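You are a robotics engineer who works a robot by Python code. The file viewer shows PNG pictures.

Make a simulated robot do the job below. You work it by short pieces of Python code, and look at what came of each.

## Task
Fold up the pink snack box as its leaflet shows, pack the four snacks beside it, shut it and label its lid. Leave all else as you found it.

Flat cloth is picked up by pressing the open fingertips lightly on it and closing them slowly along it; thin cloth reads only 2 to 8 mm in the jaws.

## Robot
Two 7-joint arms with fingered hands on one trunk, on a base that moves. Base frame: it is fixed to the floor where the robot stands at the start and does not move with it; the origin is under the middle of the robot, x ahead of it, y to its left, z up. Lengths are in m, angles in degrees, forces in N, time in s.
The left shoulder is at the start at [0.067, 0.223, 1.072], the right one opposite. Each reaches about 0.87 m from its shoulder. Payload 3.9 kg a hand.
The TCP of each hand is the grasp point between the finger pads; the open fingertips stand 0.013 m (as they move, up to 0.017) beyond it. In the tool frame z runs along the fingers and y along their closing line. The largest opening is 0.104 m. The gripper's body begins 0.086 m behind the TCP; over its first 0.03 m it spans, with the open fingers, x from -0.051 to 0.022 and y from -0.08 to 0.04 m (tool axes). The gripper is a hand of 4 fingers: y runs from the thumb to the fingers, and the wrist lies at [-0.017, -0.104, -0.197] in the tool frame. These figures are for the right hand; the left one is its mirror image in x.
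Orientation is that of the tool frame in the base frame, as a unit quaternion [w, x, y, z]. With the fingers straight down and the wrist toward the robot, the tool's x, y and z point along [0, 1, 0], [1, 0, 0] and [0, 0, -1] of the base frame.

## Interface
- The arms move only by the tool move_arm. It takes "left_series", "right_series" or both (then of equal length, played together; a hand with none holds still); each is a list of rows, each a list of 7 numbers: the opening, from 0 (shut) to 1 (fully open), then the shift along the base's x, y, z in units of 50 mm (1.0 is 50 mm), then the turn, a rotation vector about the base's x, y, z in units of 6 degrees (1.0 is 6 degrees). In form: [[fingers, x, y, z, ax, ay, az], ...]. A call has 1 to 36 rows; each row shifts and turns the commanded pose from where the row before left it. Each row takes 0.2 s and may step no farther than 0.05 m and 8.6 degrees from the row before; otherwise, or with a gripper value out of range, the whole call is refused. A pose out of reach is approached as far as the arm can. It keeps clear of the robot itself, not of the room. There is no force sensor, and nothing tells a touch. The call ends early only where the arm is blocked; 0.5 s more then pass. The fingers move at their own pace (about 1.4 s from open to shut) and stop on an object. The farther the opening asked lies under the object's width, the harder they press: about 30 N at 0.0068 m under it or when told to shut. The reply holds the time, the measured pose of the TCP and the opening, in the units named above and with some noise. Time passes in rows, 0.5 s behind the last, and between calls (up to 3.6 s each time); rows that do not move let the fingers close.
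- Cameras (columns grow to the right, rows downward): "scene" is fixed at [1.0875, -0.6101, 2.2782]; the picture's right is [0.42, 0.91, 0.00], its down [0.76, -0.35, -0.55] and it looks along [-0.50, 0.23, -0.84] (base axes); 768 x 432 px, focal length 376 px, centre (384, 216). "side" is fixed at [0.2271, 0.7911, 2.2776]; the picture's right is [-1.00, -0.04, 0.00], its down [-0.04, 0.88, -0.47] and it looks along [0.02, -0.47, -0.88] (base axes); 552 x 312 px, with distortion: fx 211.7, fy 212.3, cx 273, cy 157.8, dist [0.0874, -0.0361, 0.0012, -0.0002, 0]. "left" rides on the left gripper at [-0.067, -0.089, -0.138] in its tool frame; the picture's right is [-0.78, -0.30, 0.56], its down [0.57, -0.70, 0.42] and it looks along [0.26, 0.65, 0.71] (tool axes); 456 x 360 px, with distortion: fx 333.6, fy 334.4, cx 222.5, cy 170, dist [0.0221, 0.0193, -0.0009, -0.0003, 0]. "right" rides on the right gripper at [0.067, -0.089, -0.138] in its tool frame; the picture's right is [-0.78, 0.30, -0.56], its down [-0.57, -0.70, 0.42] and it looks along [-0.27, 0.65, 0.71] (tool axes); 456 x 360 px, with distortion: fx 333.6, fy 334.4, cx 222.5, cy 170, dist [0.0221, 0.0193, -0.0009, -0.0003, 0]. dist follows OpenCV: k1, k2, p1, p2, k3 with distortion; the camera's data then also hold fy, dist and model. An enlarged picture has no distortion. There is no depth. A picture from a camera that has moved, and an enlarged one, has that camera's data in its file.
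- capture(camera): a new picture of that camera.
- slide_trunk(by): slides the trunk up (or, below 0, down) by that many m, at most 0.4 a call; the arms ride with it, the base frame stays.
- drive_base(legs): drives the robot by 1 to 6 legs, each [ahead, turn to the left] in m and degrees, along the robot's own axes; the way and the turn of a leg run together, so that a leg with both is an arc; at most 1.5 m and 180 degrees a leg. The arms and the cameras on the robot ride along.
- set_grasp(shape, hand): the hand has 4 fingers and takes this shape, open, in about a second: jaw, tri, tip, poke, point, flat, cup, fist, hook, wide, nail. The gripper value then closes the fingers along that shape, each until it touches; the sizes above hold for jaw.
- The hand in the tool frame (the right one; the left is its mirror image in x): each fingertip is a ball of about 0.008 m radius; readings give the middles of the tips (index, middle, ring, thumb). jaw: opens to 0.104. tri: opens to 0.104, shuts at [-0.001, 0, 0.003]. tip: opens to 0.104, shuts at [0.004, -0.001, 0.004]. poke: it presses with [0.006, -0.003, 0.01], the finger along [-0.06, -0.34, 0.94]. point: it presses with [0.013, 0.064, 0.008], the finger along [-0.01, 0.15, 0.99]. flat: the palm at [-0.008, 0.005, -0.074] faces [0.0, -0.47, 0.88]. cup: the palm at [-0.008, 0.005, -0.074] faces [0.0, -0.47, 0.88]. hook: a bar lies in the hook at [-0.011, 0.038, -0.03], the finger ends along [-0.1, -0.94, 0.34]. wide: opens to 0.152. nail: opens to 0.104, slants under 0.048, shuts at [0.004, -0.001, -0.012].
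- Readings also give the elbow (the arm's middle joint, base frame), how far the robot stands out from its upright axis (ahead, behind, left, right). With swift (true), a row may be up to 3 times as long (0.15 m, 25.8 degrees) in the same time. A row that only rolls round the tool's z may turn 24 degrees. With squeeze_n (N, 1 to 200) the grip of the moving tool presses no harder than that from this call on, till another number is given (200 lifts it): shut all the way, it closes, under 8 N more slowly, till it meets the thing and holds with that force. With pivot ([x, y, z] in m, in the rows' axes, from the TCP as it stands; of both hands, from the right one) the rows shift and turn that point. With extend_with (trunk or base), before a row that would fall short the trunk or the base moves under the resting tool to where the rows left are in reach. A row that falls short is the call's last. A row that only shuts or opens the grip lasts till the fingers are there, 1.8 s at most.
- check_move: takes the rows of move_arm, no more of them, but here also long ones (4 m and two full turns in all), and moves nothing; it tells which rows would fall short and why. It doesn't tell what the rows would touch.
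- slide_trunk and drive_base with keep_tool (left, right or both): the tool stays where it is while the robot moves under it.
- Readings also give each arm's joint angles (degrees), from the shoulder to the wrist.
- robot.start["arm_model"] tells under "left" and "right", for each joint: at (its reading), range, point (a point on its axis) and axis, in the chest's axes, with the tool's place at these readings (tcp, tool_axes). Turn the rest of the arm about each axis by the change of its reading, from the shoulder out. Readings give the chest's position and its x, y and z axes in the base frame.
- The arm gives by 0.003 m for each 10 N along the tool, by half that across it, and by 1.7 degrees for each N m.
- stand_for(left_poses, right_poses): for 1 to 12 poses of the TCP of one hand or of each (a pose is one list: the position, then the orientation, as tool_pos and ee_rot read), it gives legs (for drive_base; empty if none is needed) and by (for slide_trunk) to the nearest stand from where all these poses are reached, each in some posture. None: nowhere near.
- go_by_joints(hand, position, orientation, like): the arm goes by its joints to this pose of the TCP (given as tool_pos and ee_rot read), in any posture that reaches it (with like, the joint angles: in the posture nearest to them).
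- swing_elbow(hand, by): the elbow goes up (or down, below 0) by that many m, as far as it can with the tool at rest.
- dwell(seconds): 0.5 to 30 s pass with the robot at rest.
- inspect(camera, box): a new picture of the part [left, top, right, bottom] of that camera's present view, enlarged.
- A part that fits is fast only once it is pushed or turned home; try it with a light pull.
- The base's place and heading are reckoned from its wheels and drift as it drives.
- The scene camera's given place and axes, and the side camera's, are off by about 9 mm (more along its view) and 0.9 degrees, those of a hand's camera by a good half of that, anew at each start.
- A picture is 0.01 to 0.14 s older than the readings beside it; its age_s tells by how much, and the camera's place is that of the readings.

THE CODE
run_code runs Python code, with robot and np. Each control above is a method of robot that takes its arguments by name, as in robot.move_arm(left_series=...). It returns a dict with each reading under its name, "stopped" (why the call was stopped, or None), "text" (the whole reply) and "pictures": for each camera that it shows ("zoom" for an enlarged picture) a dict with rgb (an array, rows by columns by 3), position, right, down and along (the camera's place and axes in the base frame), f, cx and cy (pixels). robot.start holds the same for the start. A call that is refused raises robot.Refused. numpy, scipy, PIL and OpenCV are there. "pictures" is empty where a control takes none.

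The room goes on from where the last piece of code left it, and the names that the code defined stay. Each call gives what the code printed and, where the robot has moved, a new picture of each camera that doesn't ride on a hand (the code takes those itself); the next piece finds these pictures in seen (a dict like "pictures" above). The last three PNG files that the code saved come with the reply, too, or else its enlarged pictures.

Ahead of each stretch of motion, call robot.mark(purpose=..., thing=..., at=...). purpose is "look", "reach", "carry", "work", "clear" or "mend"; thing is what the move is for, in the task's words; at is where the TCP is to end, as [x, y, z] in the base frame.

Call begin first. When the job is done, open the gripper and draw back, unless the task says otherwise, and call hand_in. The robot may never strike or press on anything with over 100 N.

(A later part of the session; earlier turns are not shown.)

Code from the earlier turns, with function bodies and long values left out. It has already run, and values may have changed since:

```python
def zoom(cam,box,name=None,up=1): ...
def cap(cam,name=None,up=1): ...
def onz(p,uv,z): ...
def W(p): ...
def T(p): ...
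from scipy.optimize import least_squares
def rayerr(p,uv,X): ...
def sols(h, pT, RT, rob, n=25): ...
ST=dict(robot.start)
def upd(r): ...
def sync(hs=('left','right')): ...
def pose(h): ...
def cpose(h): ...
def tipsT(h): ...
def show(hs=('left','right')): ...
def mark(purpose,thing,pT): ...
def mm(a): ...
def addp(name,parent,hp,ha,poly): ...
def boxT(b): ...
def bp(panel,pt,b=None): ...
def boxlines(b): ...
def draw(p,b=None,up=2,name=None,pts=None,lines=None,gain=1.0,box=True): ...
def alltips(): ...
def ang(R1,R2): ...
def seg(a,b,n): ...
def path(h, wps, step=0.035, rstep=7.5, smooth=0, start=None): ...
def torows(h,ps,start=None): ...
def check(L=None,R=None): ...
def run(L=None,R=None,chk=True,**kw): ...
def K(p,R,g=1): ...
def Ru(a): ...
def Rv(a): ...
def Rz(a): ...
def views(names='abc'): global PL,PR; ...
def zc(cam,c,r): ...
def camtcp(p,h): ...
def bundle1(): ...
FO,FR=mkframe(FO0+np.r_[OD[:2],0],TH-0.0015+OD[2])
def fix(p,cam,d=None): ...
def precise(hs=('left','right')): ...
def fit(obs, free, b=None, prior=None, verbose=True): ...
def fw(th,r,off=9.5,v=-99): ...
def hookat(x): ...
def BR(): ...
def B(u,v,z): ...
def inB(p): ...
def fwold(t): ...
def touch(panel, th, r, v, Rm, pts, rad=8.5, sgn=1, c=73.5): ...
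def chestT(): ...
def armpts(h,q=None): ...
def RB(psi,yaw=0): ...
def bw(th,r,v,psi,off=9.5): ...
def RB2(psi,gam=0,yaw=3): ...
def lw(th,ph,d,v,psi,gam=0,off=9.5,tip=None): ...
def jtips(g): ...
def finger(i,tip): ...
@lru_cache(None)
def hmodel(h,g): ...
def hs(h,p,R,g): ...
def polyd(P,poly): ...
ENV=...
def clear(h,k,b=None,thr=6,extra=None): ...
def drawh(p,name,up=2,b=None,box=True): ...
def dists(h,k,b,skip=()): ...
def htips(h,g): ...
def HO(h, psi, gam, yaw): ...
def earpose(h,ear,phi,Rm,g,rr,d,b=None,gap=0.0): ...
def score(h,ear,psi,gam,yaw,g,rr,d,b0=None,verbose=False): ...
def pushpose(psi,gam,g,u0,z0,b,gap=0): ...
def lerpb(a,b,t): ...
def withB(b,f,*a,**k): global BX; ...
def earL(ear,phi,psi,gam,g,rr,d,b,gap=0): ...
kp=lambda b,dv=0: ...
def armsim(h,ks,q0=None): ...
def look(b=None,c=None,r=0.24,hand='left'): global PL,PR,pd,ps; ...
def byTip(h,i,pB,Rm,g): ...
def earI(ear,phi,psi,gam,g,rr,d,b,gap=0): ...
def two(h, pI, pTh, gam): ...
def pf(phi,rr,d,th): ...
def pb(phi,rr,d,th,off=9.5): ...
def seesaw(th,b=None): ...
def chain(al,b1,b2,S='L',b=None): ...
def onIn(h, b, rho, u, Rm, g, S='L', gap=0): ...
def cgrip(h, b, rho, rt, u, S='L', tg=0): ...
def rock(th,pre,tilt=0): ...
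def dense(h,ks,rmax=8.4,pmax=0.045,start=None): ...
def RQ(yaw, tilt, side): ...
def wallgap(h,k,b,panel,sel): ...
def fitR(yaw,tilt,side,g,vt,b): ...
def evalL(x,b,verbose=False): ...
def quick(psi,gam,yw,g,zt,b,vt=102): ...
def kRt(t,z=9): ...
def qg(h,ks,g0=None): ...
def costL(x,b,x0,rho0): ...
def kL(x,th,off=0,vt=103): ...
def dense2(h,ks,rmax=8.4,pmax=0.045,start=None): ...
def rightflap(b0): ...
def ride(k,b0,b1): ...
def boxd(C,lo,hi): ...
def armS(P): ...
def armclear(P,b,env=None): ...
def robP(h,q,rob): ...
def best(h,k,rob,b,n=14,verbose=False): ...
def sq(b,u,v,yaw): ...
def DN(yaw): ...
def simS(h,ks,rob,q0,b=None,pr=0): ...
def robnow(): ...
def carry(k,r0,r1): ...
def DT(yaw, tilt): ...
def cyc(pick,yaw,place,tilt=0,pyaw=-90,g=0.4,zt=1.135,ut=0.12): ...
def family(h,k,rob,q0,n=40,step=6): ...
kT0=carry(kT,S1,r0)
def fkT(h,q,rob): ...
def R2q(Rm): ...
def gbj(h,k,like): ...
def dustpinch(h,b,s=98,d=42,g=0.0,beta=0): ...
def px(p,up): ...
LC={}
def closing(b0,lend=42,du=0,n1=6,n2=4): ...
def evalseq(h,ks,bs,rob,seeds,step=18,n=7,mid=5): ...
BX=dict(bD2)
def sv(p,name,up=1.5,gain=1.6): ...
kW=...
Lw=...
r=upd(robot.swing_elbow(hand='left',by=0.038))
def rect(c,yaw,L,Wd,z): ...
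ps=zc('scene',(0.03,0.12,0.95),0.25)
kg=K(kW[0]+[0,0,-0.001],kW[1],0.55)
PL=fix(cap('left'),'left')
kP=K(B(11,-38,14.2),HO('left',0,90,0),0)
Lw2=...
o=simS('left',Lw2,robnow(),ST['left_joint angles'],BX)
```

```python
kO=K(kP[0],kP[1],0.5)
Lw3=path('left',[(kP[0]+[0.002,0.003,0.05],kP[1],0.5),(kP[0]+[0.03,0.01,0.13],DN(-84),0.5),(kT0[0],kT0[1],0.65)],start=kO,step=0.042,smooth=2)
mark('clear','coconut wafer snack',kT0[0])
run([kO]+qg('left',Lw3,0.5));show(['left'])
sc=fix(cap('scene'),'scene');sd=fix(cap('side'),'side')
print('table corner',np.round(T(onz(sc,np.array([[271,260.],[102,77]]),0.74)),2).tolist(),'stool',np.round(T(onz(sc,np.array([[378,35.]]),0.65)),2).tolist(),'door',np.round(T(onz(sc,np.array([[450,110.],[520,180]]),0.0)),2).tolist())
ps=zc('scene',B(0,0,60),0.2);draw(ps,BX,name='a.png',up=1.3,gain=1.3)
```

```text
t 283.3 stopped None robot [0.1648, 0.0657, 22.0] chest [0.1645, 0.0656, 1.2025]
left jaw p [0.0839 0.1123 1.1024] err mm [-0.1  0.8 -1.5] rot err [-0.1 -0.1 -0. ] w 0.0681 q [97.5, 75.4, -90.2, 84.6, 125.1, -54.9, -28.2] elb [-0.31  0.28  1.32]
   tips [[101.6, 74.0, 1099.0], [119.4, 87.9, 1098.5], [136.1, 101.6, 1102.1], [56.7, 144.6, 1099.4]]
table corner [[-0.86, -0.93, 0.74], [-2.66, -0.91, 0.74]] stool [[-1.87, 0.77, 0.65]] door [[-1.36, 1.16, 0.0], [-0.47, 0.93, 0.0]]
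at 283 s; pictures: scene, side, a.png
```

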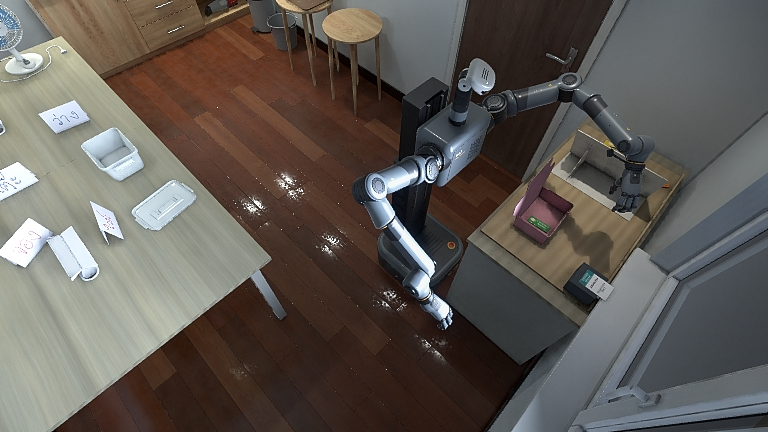

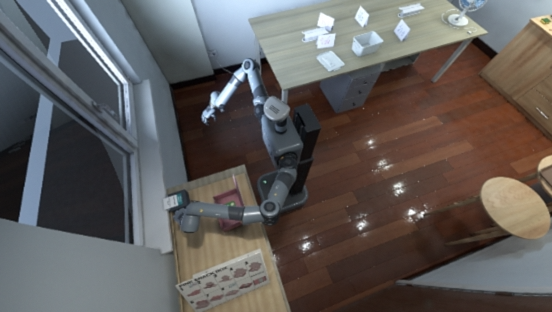

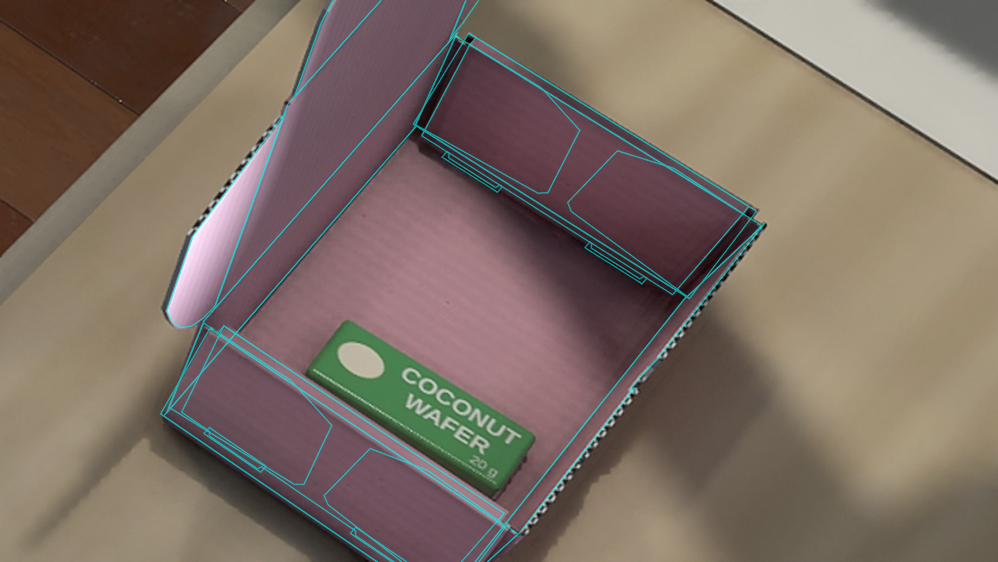

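```python
mark('reach','snacks beyond the leaflet',(0.12,0.53,1.15))
r=upd(robot.slide_trunk(by=0.048));print(r['stopped'])
r=upd(robot.drive_base(legs=[[0,-90],[-0.42,0],[0,90]]));print(r['text'][:400])
sync();show();print(np.round(robnow(),3))
PL=fix(cap('left'),'left');PR=fix(cap('right'),'right')
draw(PL,BX,name='a.png',up=2.2,gain=1.4);draw(PR,BX,name='b.png',up=2.2,gain=1.4,lines=[np.array([LC[k] for k in('freeL','freeR','topR','topL')])])
ps=zc('scene',(0.0,0.2,1.0),0.5);drawh(ps,'c.png',up=1.7)
```

```text
None
clock: 290.5
left_tool_pos: [0.8478, 0.2667, 1.1499]
left_ee_rot: [0.001, 0.954, 0.301, 0.001]
left_width: 0.0682
left_shape: jaw
left_fingertips: [[-0.0111, 0.0407, 0.0035], [0.0115, 0.0415, 0.004], [0.0331, 0.0418, 0.0004], [0.0, -0.0423, 0.0029]]
left_joint angles: [97.9, 75.3, -90.3, 84.4, 125.3, -55.3, -28.1]
left_elbow: [0.4661, 0.4735, 1.3624]
right_tool_pos: [0.5576, -0.4726, 0.9472]
right
t 290.5 stopped stopped in leg 1: the robot was blocked (the scanner: something stands in the base's way); the commanded pose is now the measured one robot [0.1637, 0.0686, -5.2] chest [0.1654, 0.0662, 1.247]
left jaw p [ 0.1291 -0.2195  1.1499] err mm [0. 0. 0.] rot err [0. 0. 0.] w 0.0682 q [97.9, 75.3, -90.3, 84.4, 125.3, -55.3, -28.1] elb [-0.15  0.12  1.36]
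   tips [[127.4, -261.6, 1146.5], [149.6, -257.3, 1146.0], [170.7, -252.8, 1149.6], [119.6, -178.2, 1146.9]]
right jaw p [-0.4175 -0.7957  0.9472] err mm [0. 0. 0.] rot err [0. 0. 0.] w 0.0405 q [31.1, 119.6, -68.7, 119.7, 103.8, -10.9, -2.4] elb [-0.74 -0.61  1.37]
   tips [[-386.8, -795.4, 943.7], [-393.0, -815.0, 944.7], [-399.8, -834.7, 947.2], [-445.5, -787.6, 944.2]]
[ -0.579  -0.149 -27.039   1.247]
at 290 s; pictures: scene, side, a.png, b.png, c.png
```

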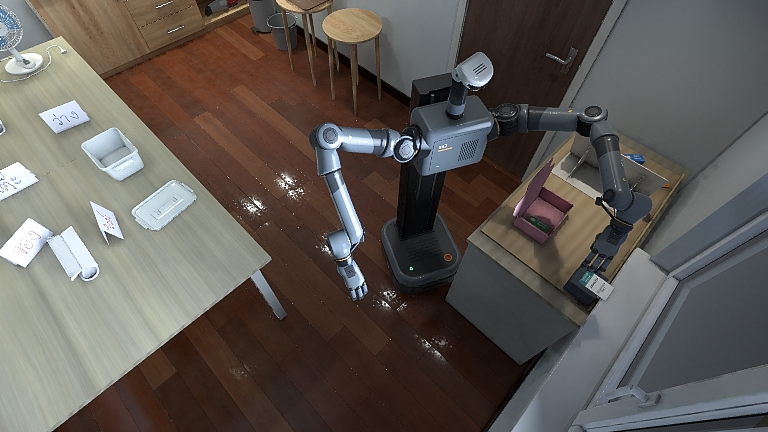

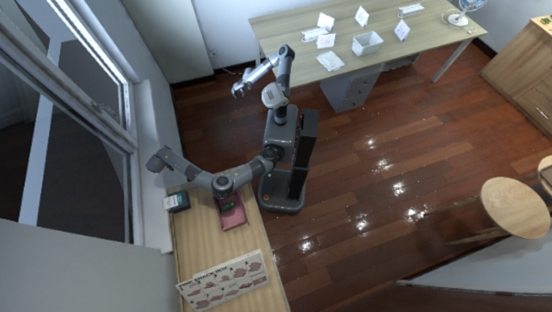

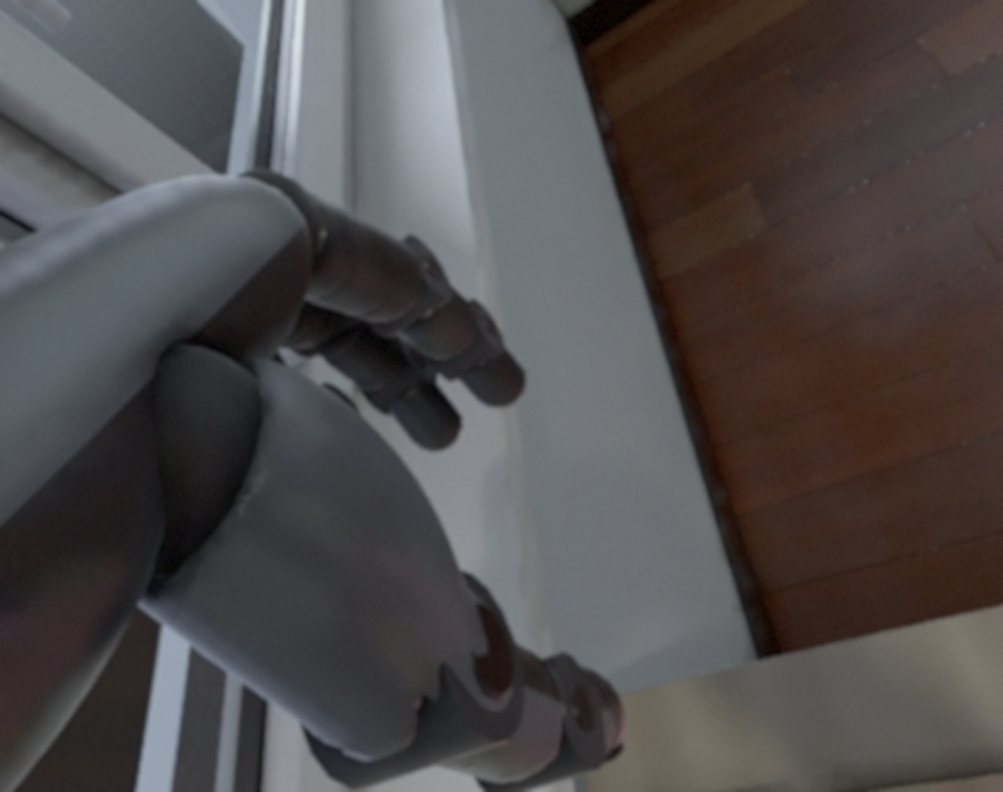

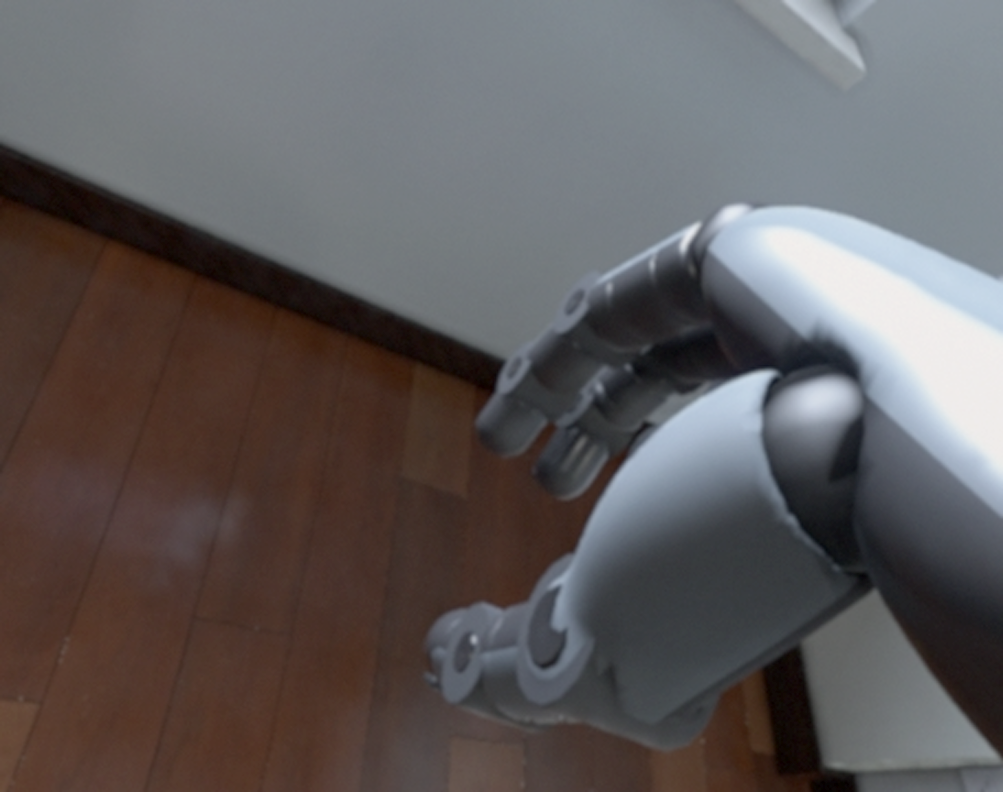

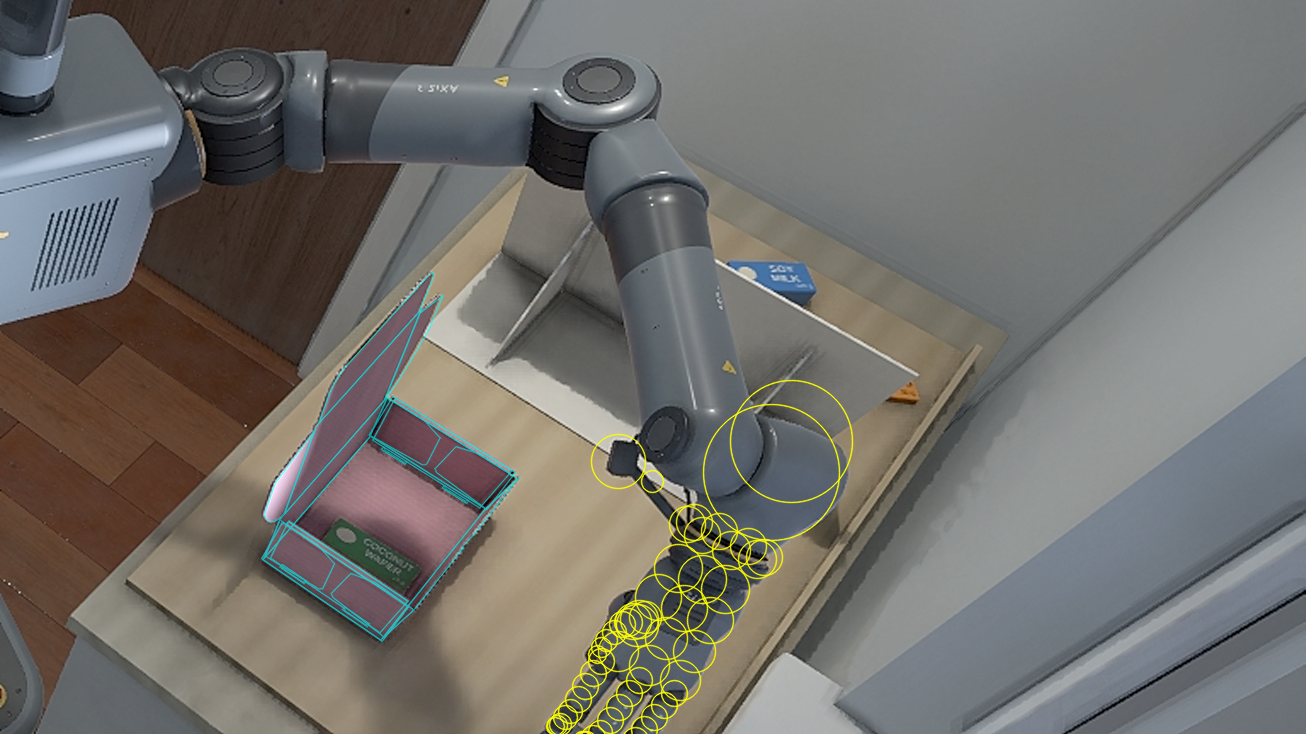

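```python
mark('reach','snacks beyond the leaflet',(0.12,0.53,1.15))
r=upd(robot.drive_base(legs=[[-0.11,-63],[-0.33,0],[0,90]]));print(r['stopped'])
sync();show();print(np.round(robnow(),3))
PL=fix(cap('left'),'left');PR=fix(cap('right'),'right')
draw(PL,BX,name='a.png',up=2.2,gain=1.4);draw(PR,BX,name='b.png',up=2.2,gain=1.4,lines=[np.array([LC[k] for k in('freeL','freeR','topR','topL')])])
ps=zc('scene',(-0.1,0.1,1.0),0.55);drawh(ps,'c.png',up=1.7)
```

```text
None
t 299.4 stopped None robot [-0.0344, 0.434, 20.3] chest [-0.0335, 0.4311, 1.2474]
left jaw p [0.0467 0.5022 1.1507] err mm [0. 0. 0.] rot err [0. 0. 0.] w 0.0682 q [97.7, 75.2, -90.0, 84.3, 125.1, -55.3, -28.0] elb [-0.35  0.68  1.36]
   tips [[63.1, 463.3, 1147.2], [81.4, 476.6, 1146.8], [98.5, 489.7, 1150.4], [20.6, 535.5, 1147.8]]
right jaw p [-0.2037 -0.2517  0.9483] err mm [0. 0. 0.] rot err [0. 0. 0.] w 0.0405 q [31.0, 119.6, -68.6, 119.7, 103.7, -10.9, -2.3] elb [-0.57 -0.22  1.37]
   tips [[-176.0, -238.4, 944.9], [-173.3, -258.7, 945.8], [-171.1, -279.5, 948.4], [-232.4, -256.2, 945.2]]
[-0.626  0.264 -1.836  1.247]
at 299 s; pictures: scene, side, a.png, b.png, c.png
```

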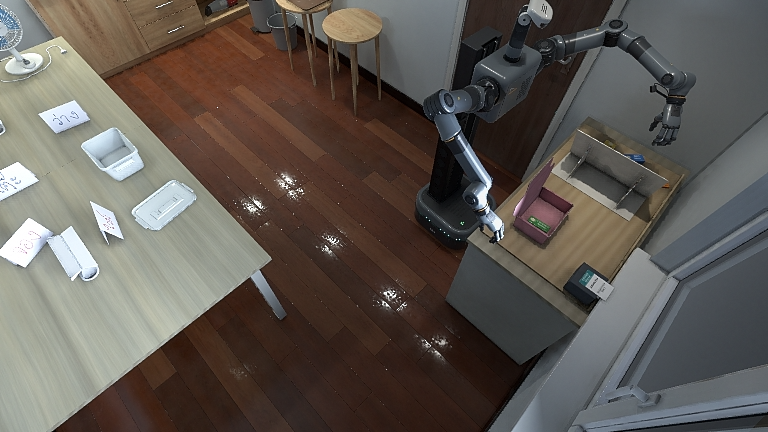

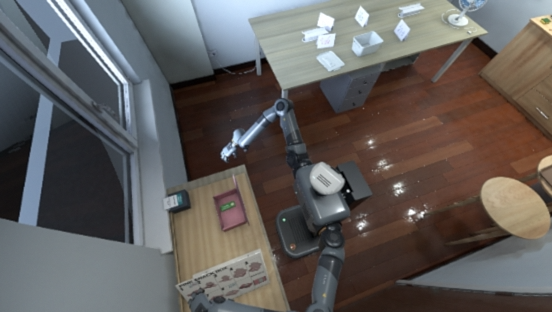

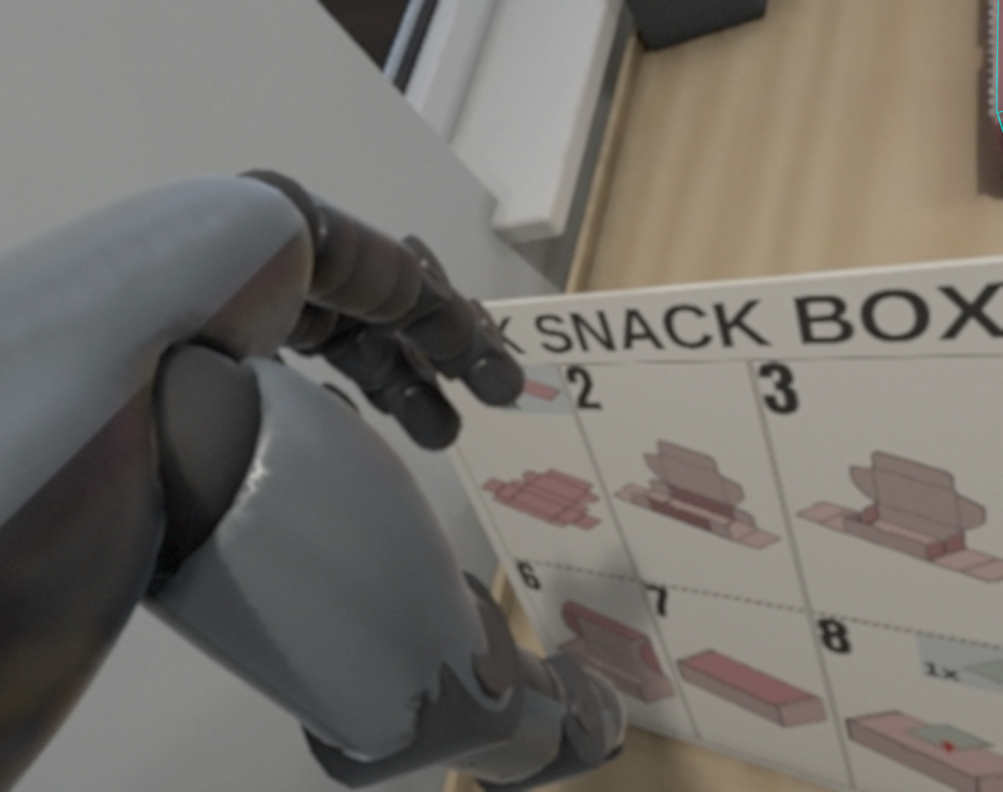

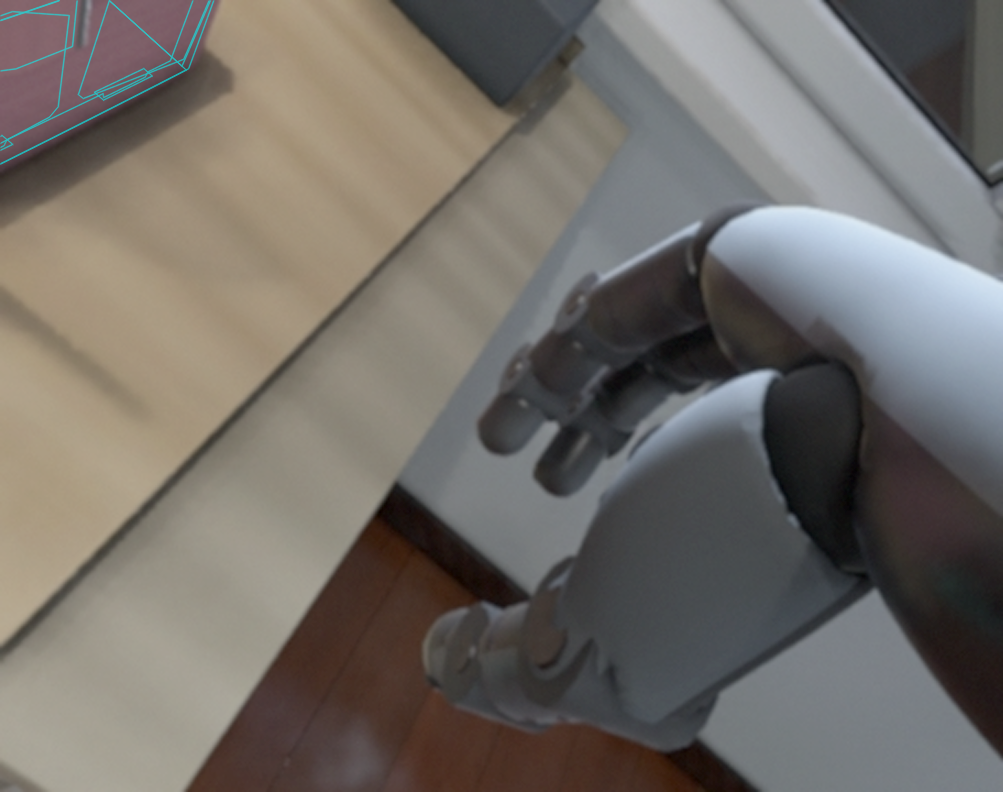

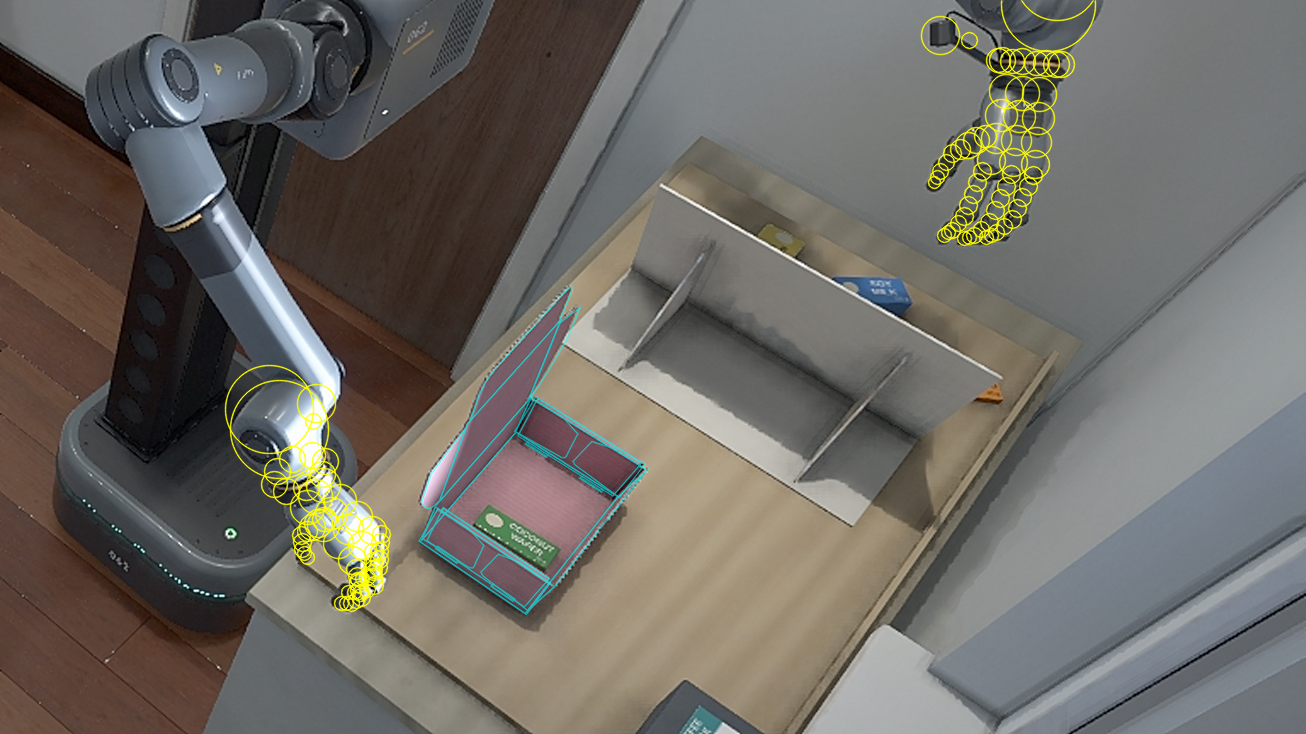

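```python
r=upd(robot.drive_base(legs=[[0.08,1.8]]));print(r['stopped'])
sync();show();print(np.round(robnow(),3))
PL=fix(cap('left'),'left');PR=fix(cap('right'),'right')
zl=zc('scene',pose('left')[0]+[0,0,0.05],0.09);drawh(zl,'a.png',up=1.4,box=False)
zr=zc('side',pose('right')[0]+[0,0,0.03],0.09);drawh(zr,'b.png',up=1.8,box=False)
zr2=zc('scene',pose('right')[0]+[0,0,0.03],0.09);drawh(zr2,'c.png',up=1.4,box=False)
```

```text
None
t 301.0 stopped None robot [0.0398, 0.4645, 21.9] chest [0.04, 0.4617, 1.2473]
left jaw p [0.1183 0.5221 1.1505] err mm [0. 0. 0.] rot err [0. 0. 0.] w 0.0682 q [97.7, 75.2, -90.0, 84.3, 125.2, -55.4, -28.1] elb [-0.28  0.69  1.36]
   tips [[135.9, 483.8, 1147.0], [153.8, 497.7, 1146.5], [170.5, 511.3, 1150.1], [91.2, 554.6, 1147.6]]
right jaw p [-0.1056 -0.2381  0.9468] err mm [0. 0. 0.] rot err [0. 0. 0.] w 0.0405 q [31.1, 119.6, -68.6, 119.7, 103.7, -11.0, -2.3] elb [-0.47 -0.22  1.37]
   tips [[-78.4, -224.0, 943.3], [-75.1, -244.2, 944.2], [-72.2, -264.9, 946.8], [-134.2, -243.5, 943.8]]
[-0.546  0.265 -0.018  1.247]
at 301 s; pictures: scene, side, a.png, b.png, c.png
```

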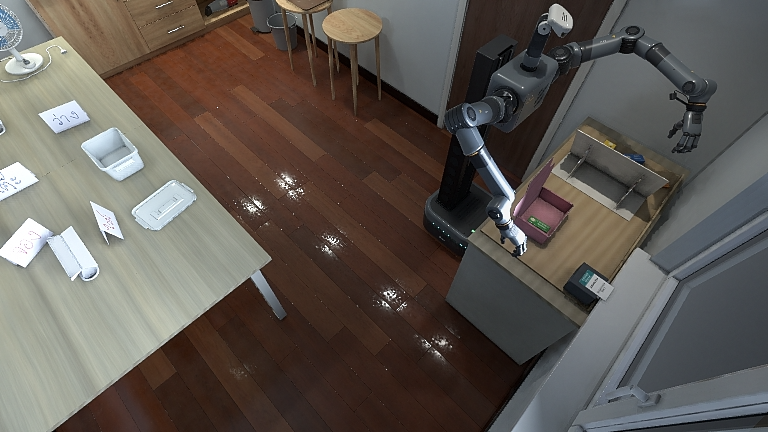

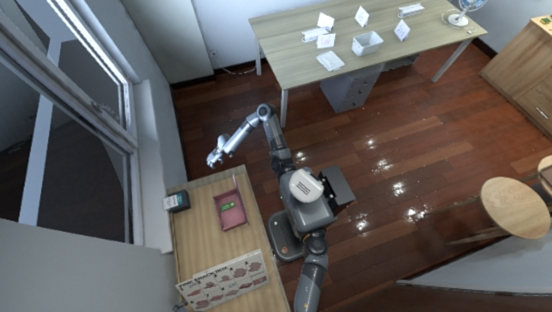

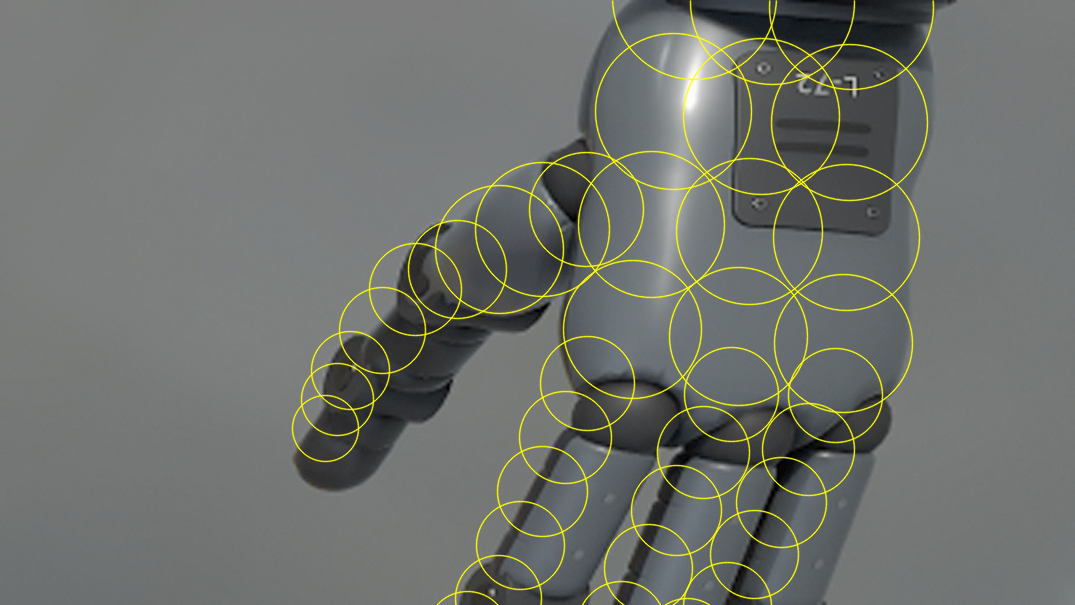

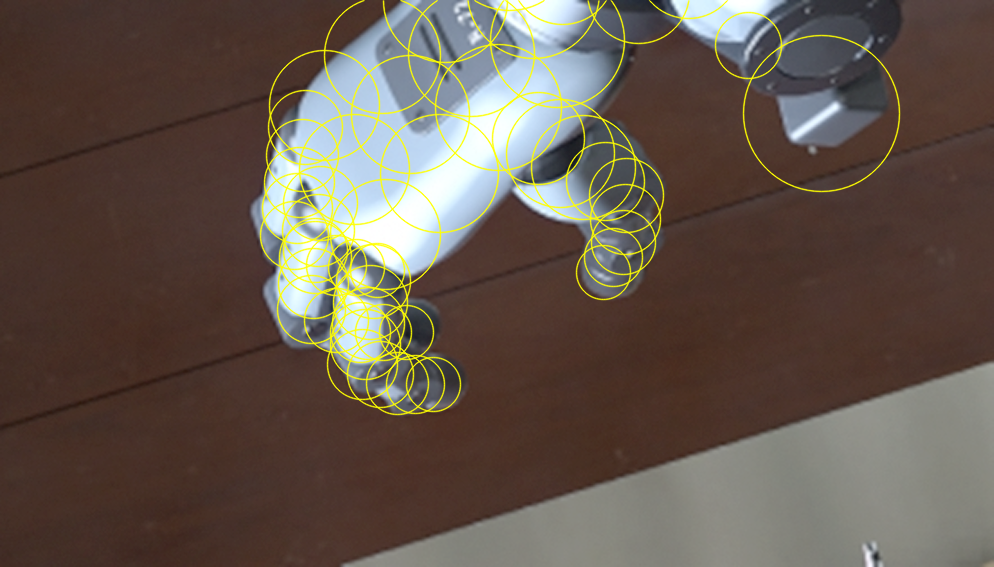

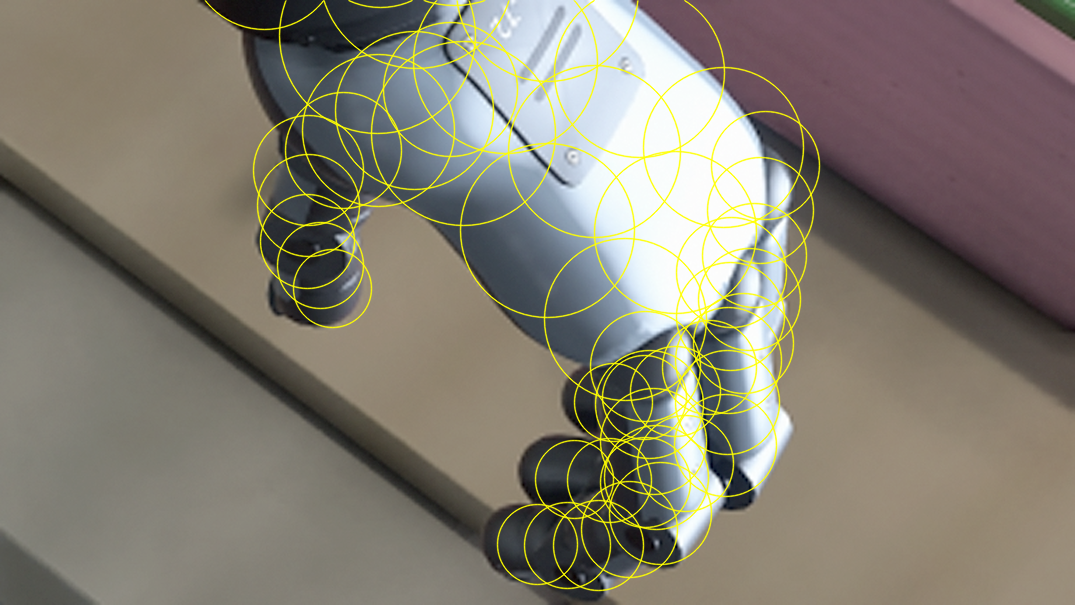

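```python
def refit(obsFixed=(),obsHand=(),apply=True):
    # obsFixed: (fixed pic, table point by odometry, px); obsHand: (hand pic, true table point, px)
    global FO,FR
    def M(x): return Rz(x[2]),np.array([x[0],x[1],0])/1000
    def res(x):
        R_,t=M(x);r=[]
        for p,X,uv in obsFixed: r+=list(rayerr(p,uv,W(R_@X+t))*1000)
        for p,X,uv in obsHand: r+=list(rayerr(p,uv,W(R_.T@(X-t)))*1000)
        return np.array(r+[x[0]/50,x[1]/50,x[2]/3])
    s=least_squares(res,[0,0,0]);print('du,dv,dyaw',np.round(s.x,2),'res',np.round(np.linalg.norm(s.fun[:-3].reshape(-1,3),axis=1),1))
    if apply:
        R_,t=M(s.x);FRn=FR@R_.T;FO=FO-FRn@t;FR=FRn
tl=tipsT('left');tr=tipsT('right')
refit([(zl,tl[3],px((333,453),1.4)),(zr,tr[3],px((610,270),1.8)),(zr,tr[0],px((438,381),1.8)),(zr,tr[1],px((413,324),1.8)),(zr2,tr[2],px((524,545),1.4)),(zr2,tr[1],px((560,470),1.4)),(zr2,tr[3],px((322,284),1.4))])
sync();print(np.round(robnow(),3))
PL=fix(cap('left'),'left');PR=fix(cap('right'),'right')
disp=np.array([[0.149,-0.044,0.8125],[0.259,-0.044,0.8125],[0.259,-0.165,0.8125],[0.149,-0.165,0.8125]])
draw(PL,BX,name='a.png',up=2.2,gain=1.4,lines=[disp,np.array([[-0.217,0.40,1.078],[0.208,0.40,1.078]])]);draw(PR,BX,name='b.png',up=2.2,gain=1.4,lines=[disp,np.array([LC[k] for k in('freeL','freeR','topR','topL')])])
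```

```text
du,dv,dyaw [-0.03 -1.95 -0.58] res [1.6 0.6 0.2 0.4 1.2 0.7 0.5]
[-0.544  0.268 -0.597  1.247]
at 301 s; pictures: a.png, b.png
```

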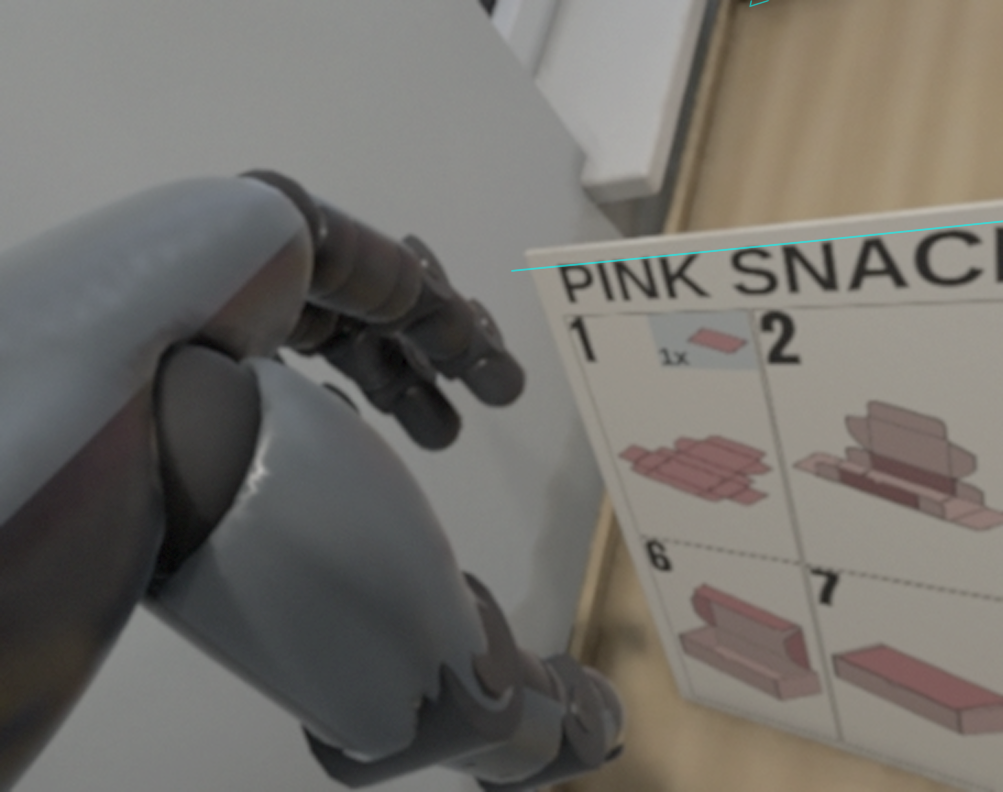

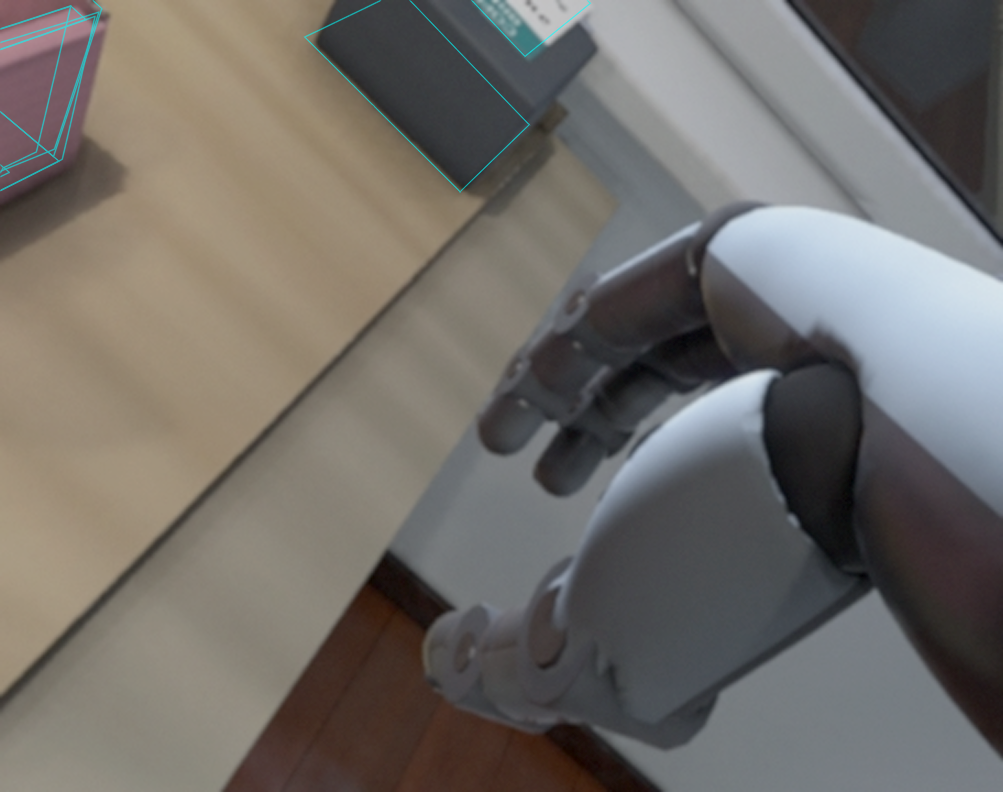

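```python
ENV['wall']=([-1.5,0.885,0],[0.6,1.0,2.5]);ENV.pop('wafer',None);ENV['leaf']=([-0.217,0.385,0.8],[0.208,0.47,1.078]);ENV['wall2']=([0.33,0.13,0],[0.6,0.9,2.5])
S1=robnow()
kH=K((0.047,0.70,0.945),DN(-48),0.68)
Lh=path('left',[((0.07,0.66,1.05),DN(-49),0.68),kH],step=0.04,smooth=2)
o=simS('left',Lh+[K((0.049,0.707,0.84),DN(-48),0.68)],S1,ST['left_joint angles'],BX,pr=3);print([c for k in Lh for c in clear('left',k,BX,thr=20)])
mark('reach','soy milk snack',(0.049,0.707,0.84))
run(qg('left',Lh));show(['left'])
PL=fix(cap('left'),'left');PS1=PL;draw(PL,BX,name='a.png',up=2.5,gain=1.4,pts=tipsT('left'),lines=[rect((0.049,0.707),42.4,0.092,0.045,0.85)])
```

```text
0 [0.11 0.55 1.13] [ 95  79 -90  86 126 -54 -31] e0.000 m38 122 wall/elbow [-0.29  0.71  1.35]
3 [0.08 0.63 1.07] [ 87  87 -91  87 131 -52 -43] e0.000 m33 95 wall/elbow [-0.32  0.73  1.34]
6 [0.05 0.69 0.98] [ 76  87 -92  83 137 -46 -57] e0.000 m26 62 wall/fore [-0.33  0.74  1.31]
8 [0.05 0.71 0.84] [ 60  73 -89  64 147 -41 -75] e0.000 m17 42 wall/fore [-0.29  0.73  1.24]
[]
t 303.6 stopped None robot [0.0396, 0.4644, 21.9] chest [0.04, 0.4625, 1.2446]
left jaw p [0.0472 0.7006 0.945 ] err mm [0.2 0.6 0. ] rot err [-0.2 -0.3 -0.3] w 0.0682 q [72.0, 85.8, -91.7, 79.9, 140.1, -44.4, -62.7] elb [-0.32  0.74  1.3 ]
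   tips [[66.0, 662.8, 941.7], [83.4, 677.3, 941.2], [99.7, 691.4, 944.9], [19.1, 732.2, 941.9]]
at 304 s; pictures: scene, side, a.png
```

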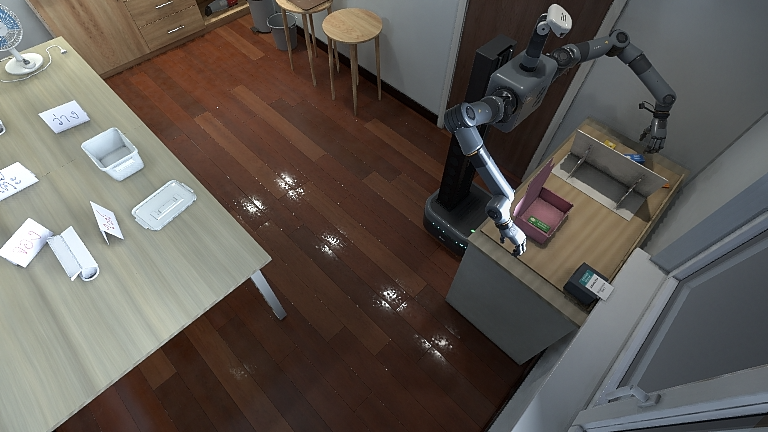

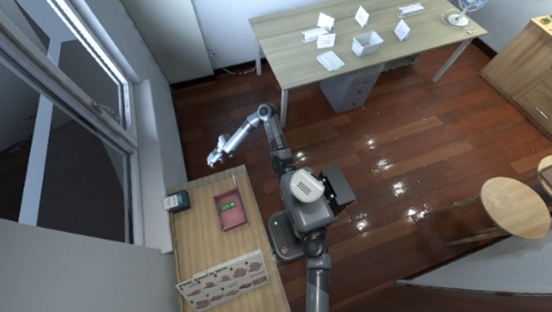

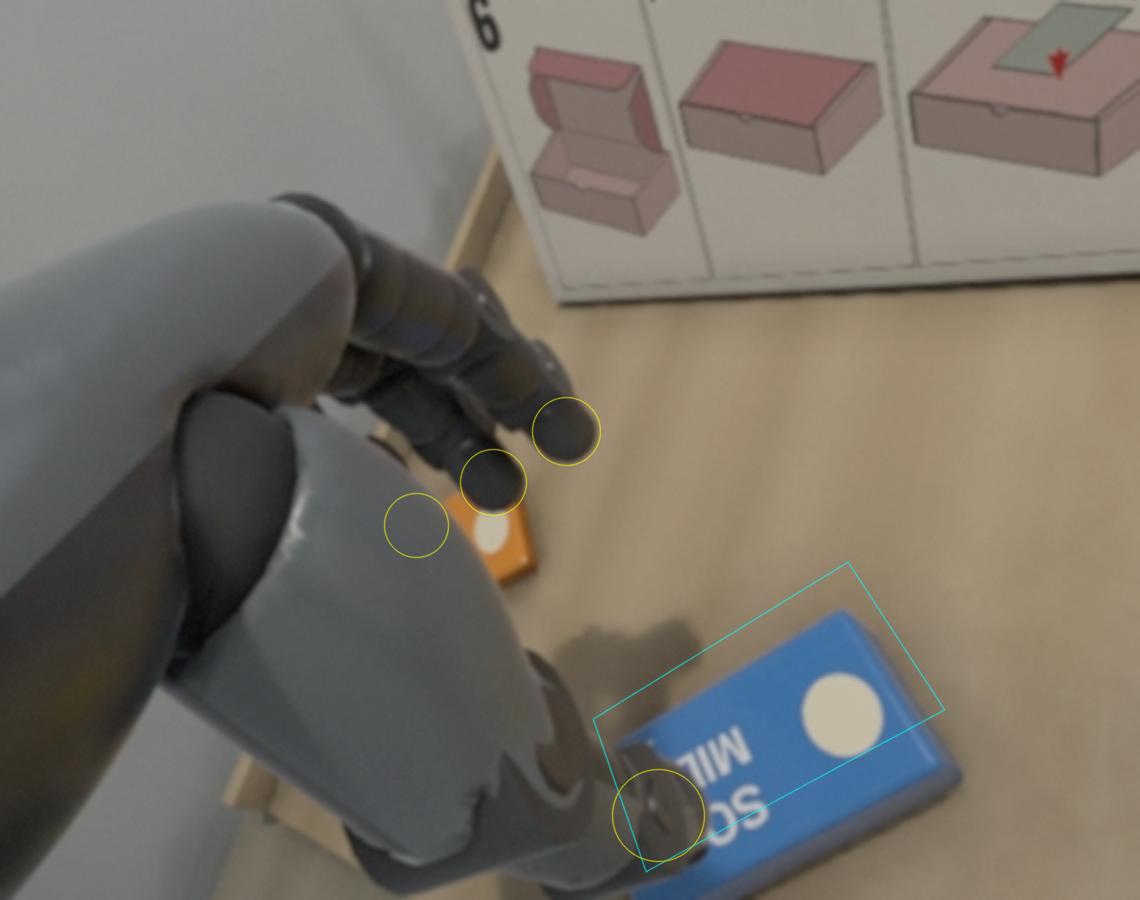

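```python
zs=zc('scene',(0.05,0.715,0.845),0.07);sv(zs,'a.png',1.5,1.3)
zh=fix(zoom('left',[225,225,405,359]),'left');sv(zh,'b.png',2.2,1.3)
zo2=fix(zoom('left',[150,170,250,250]),'left');sv(zo2,'c.png',1.6,1.3)
```

```text
at 304 s; pictures: a.png, b.png, c.png
```

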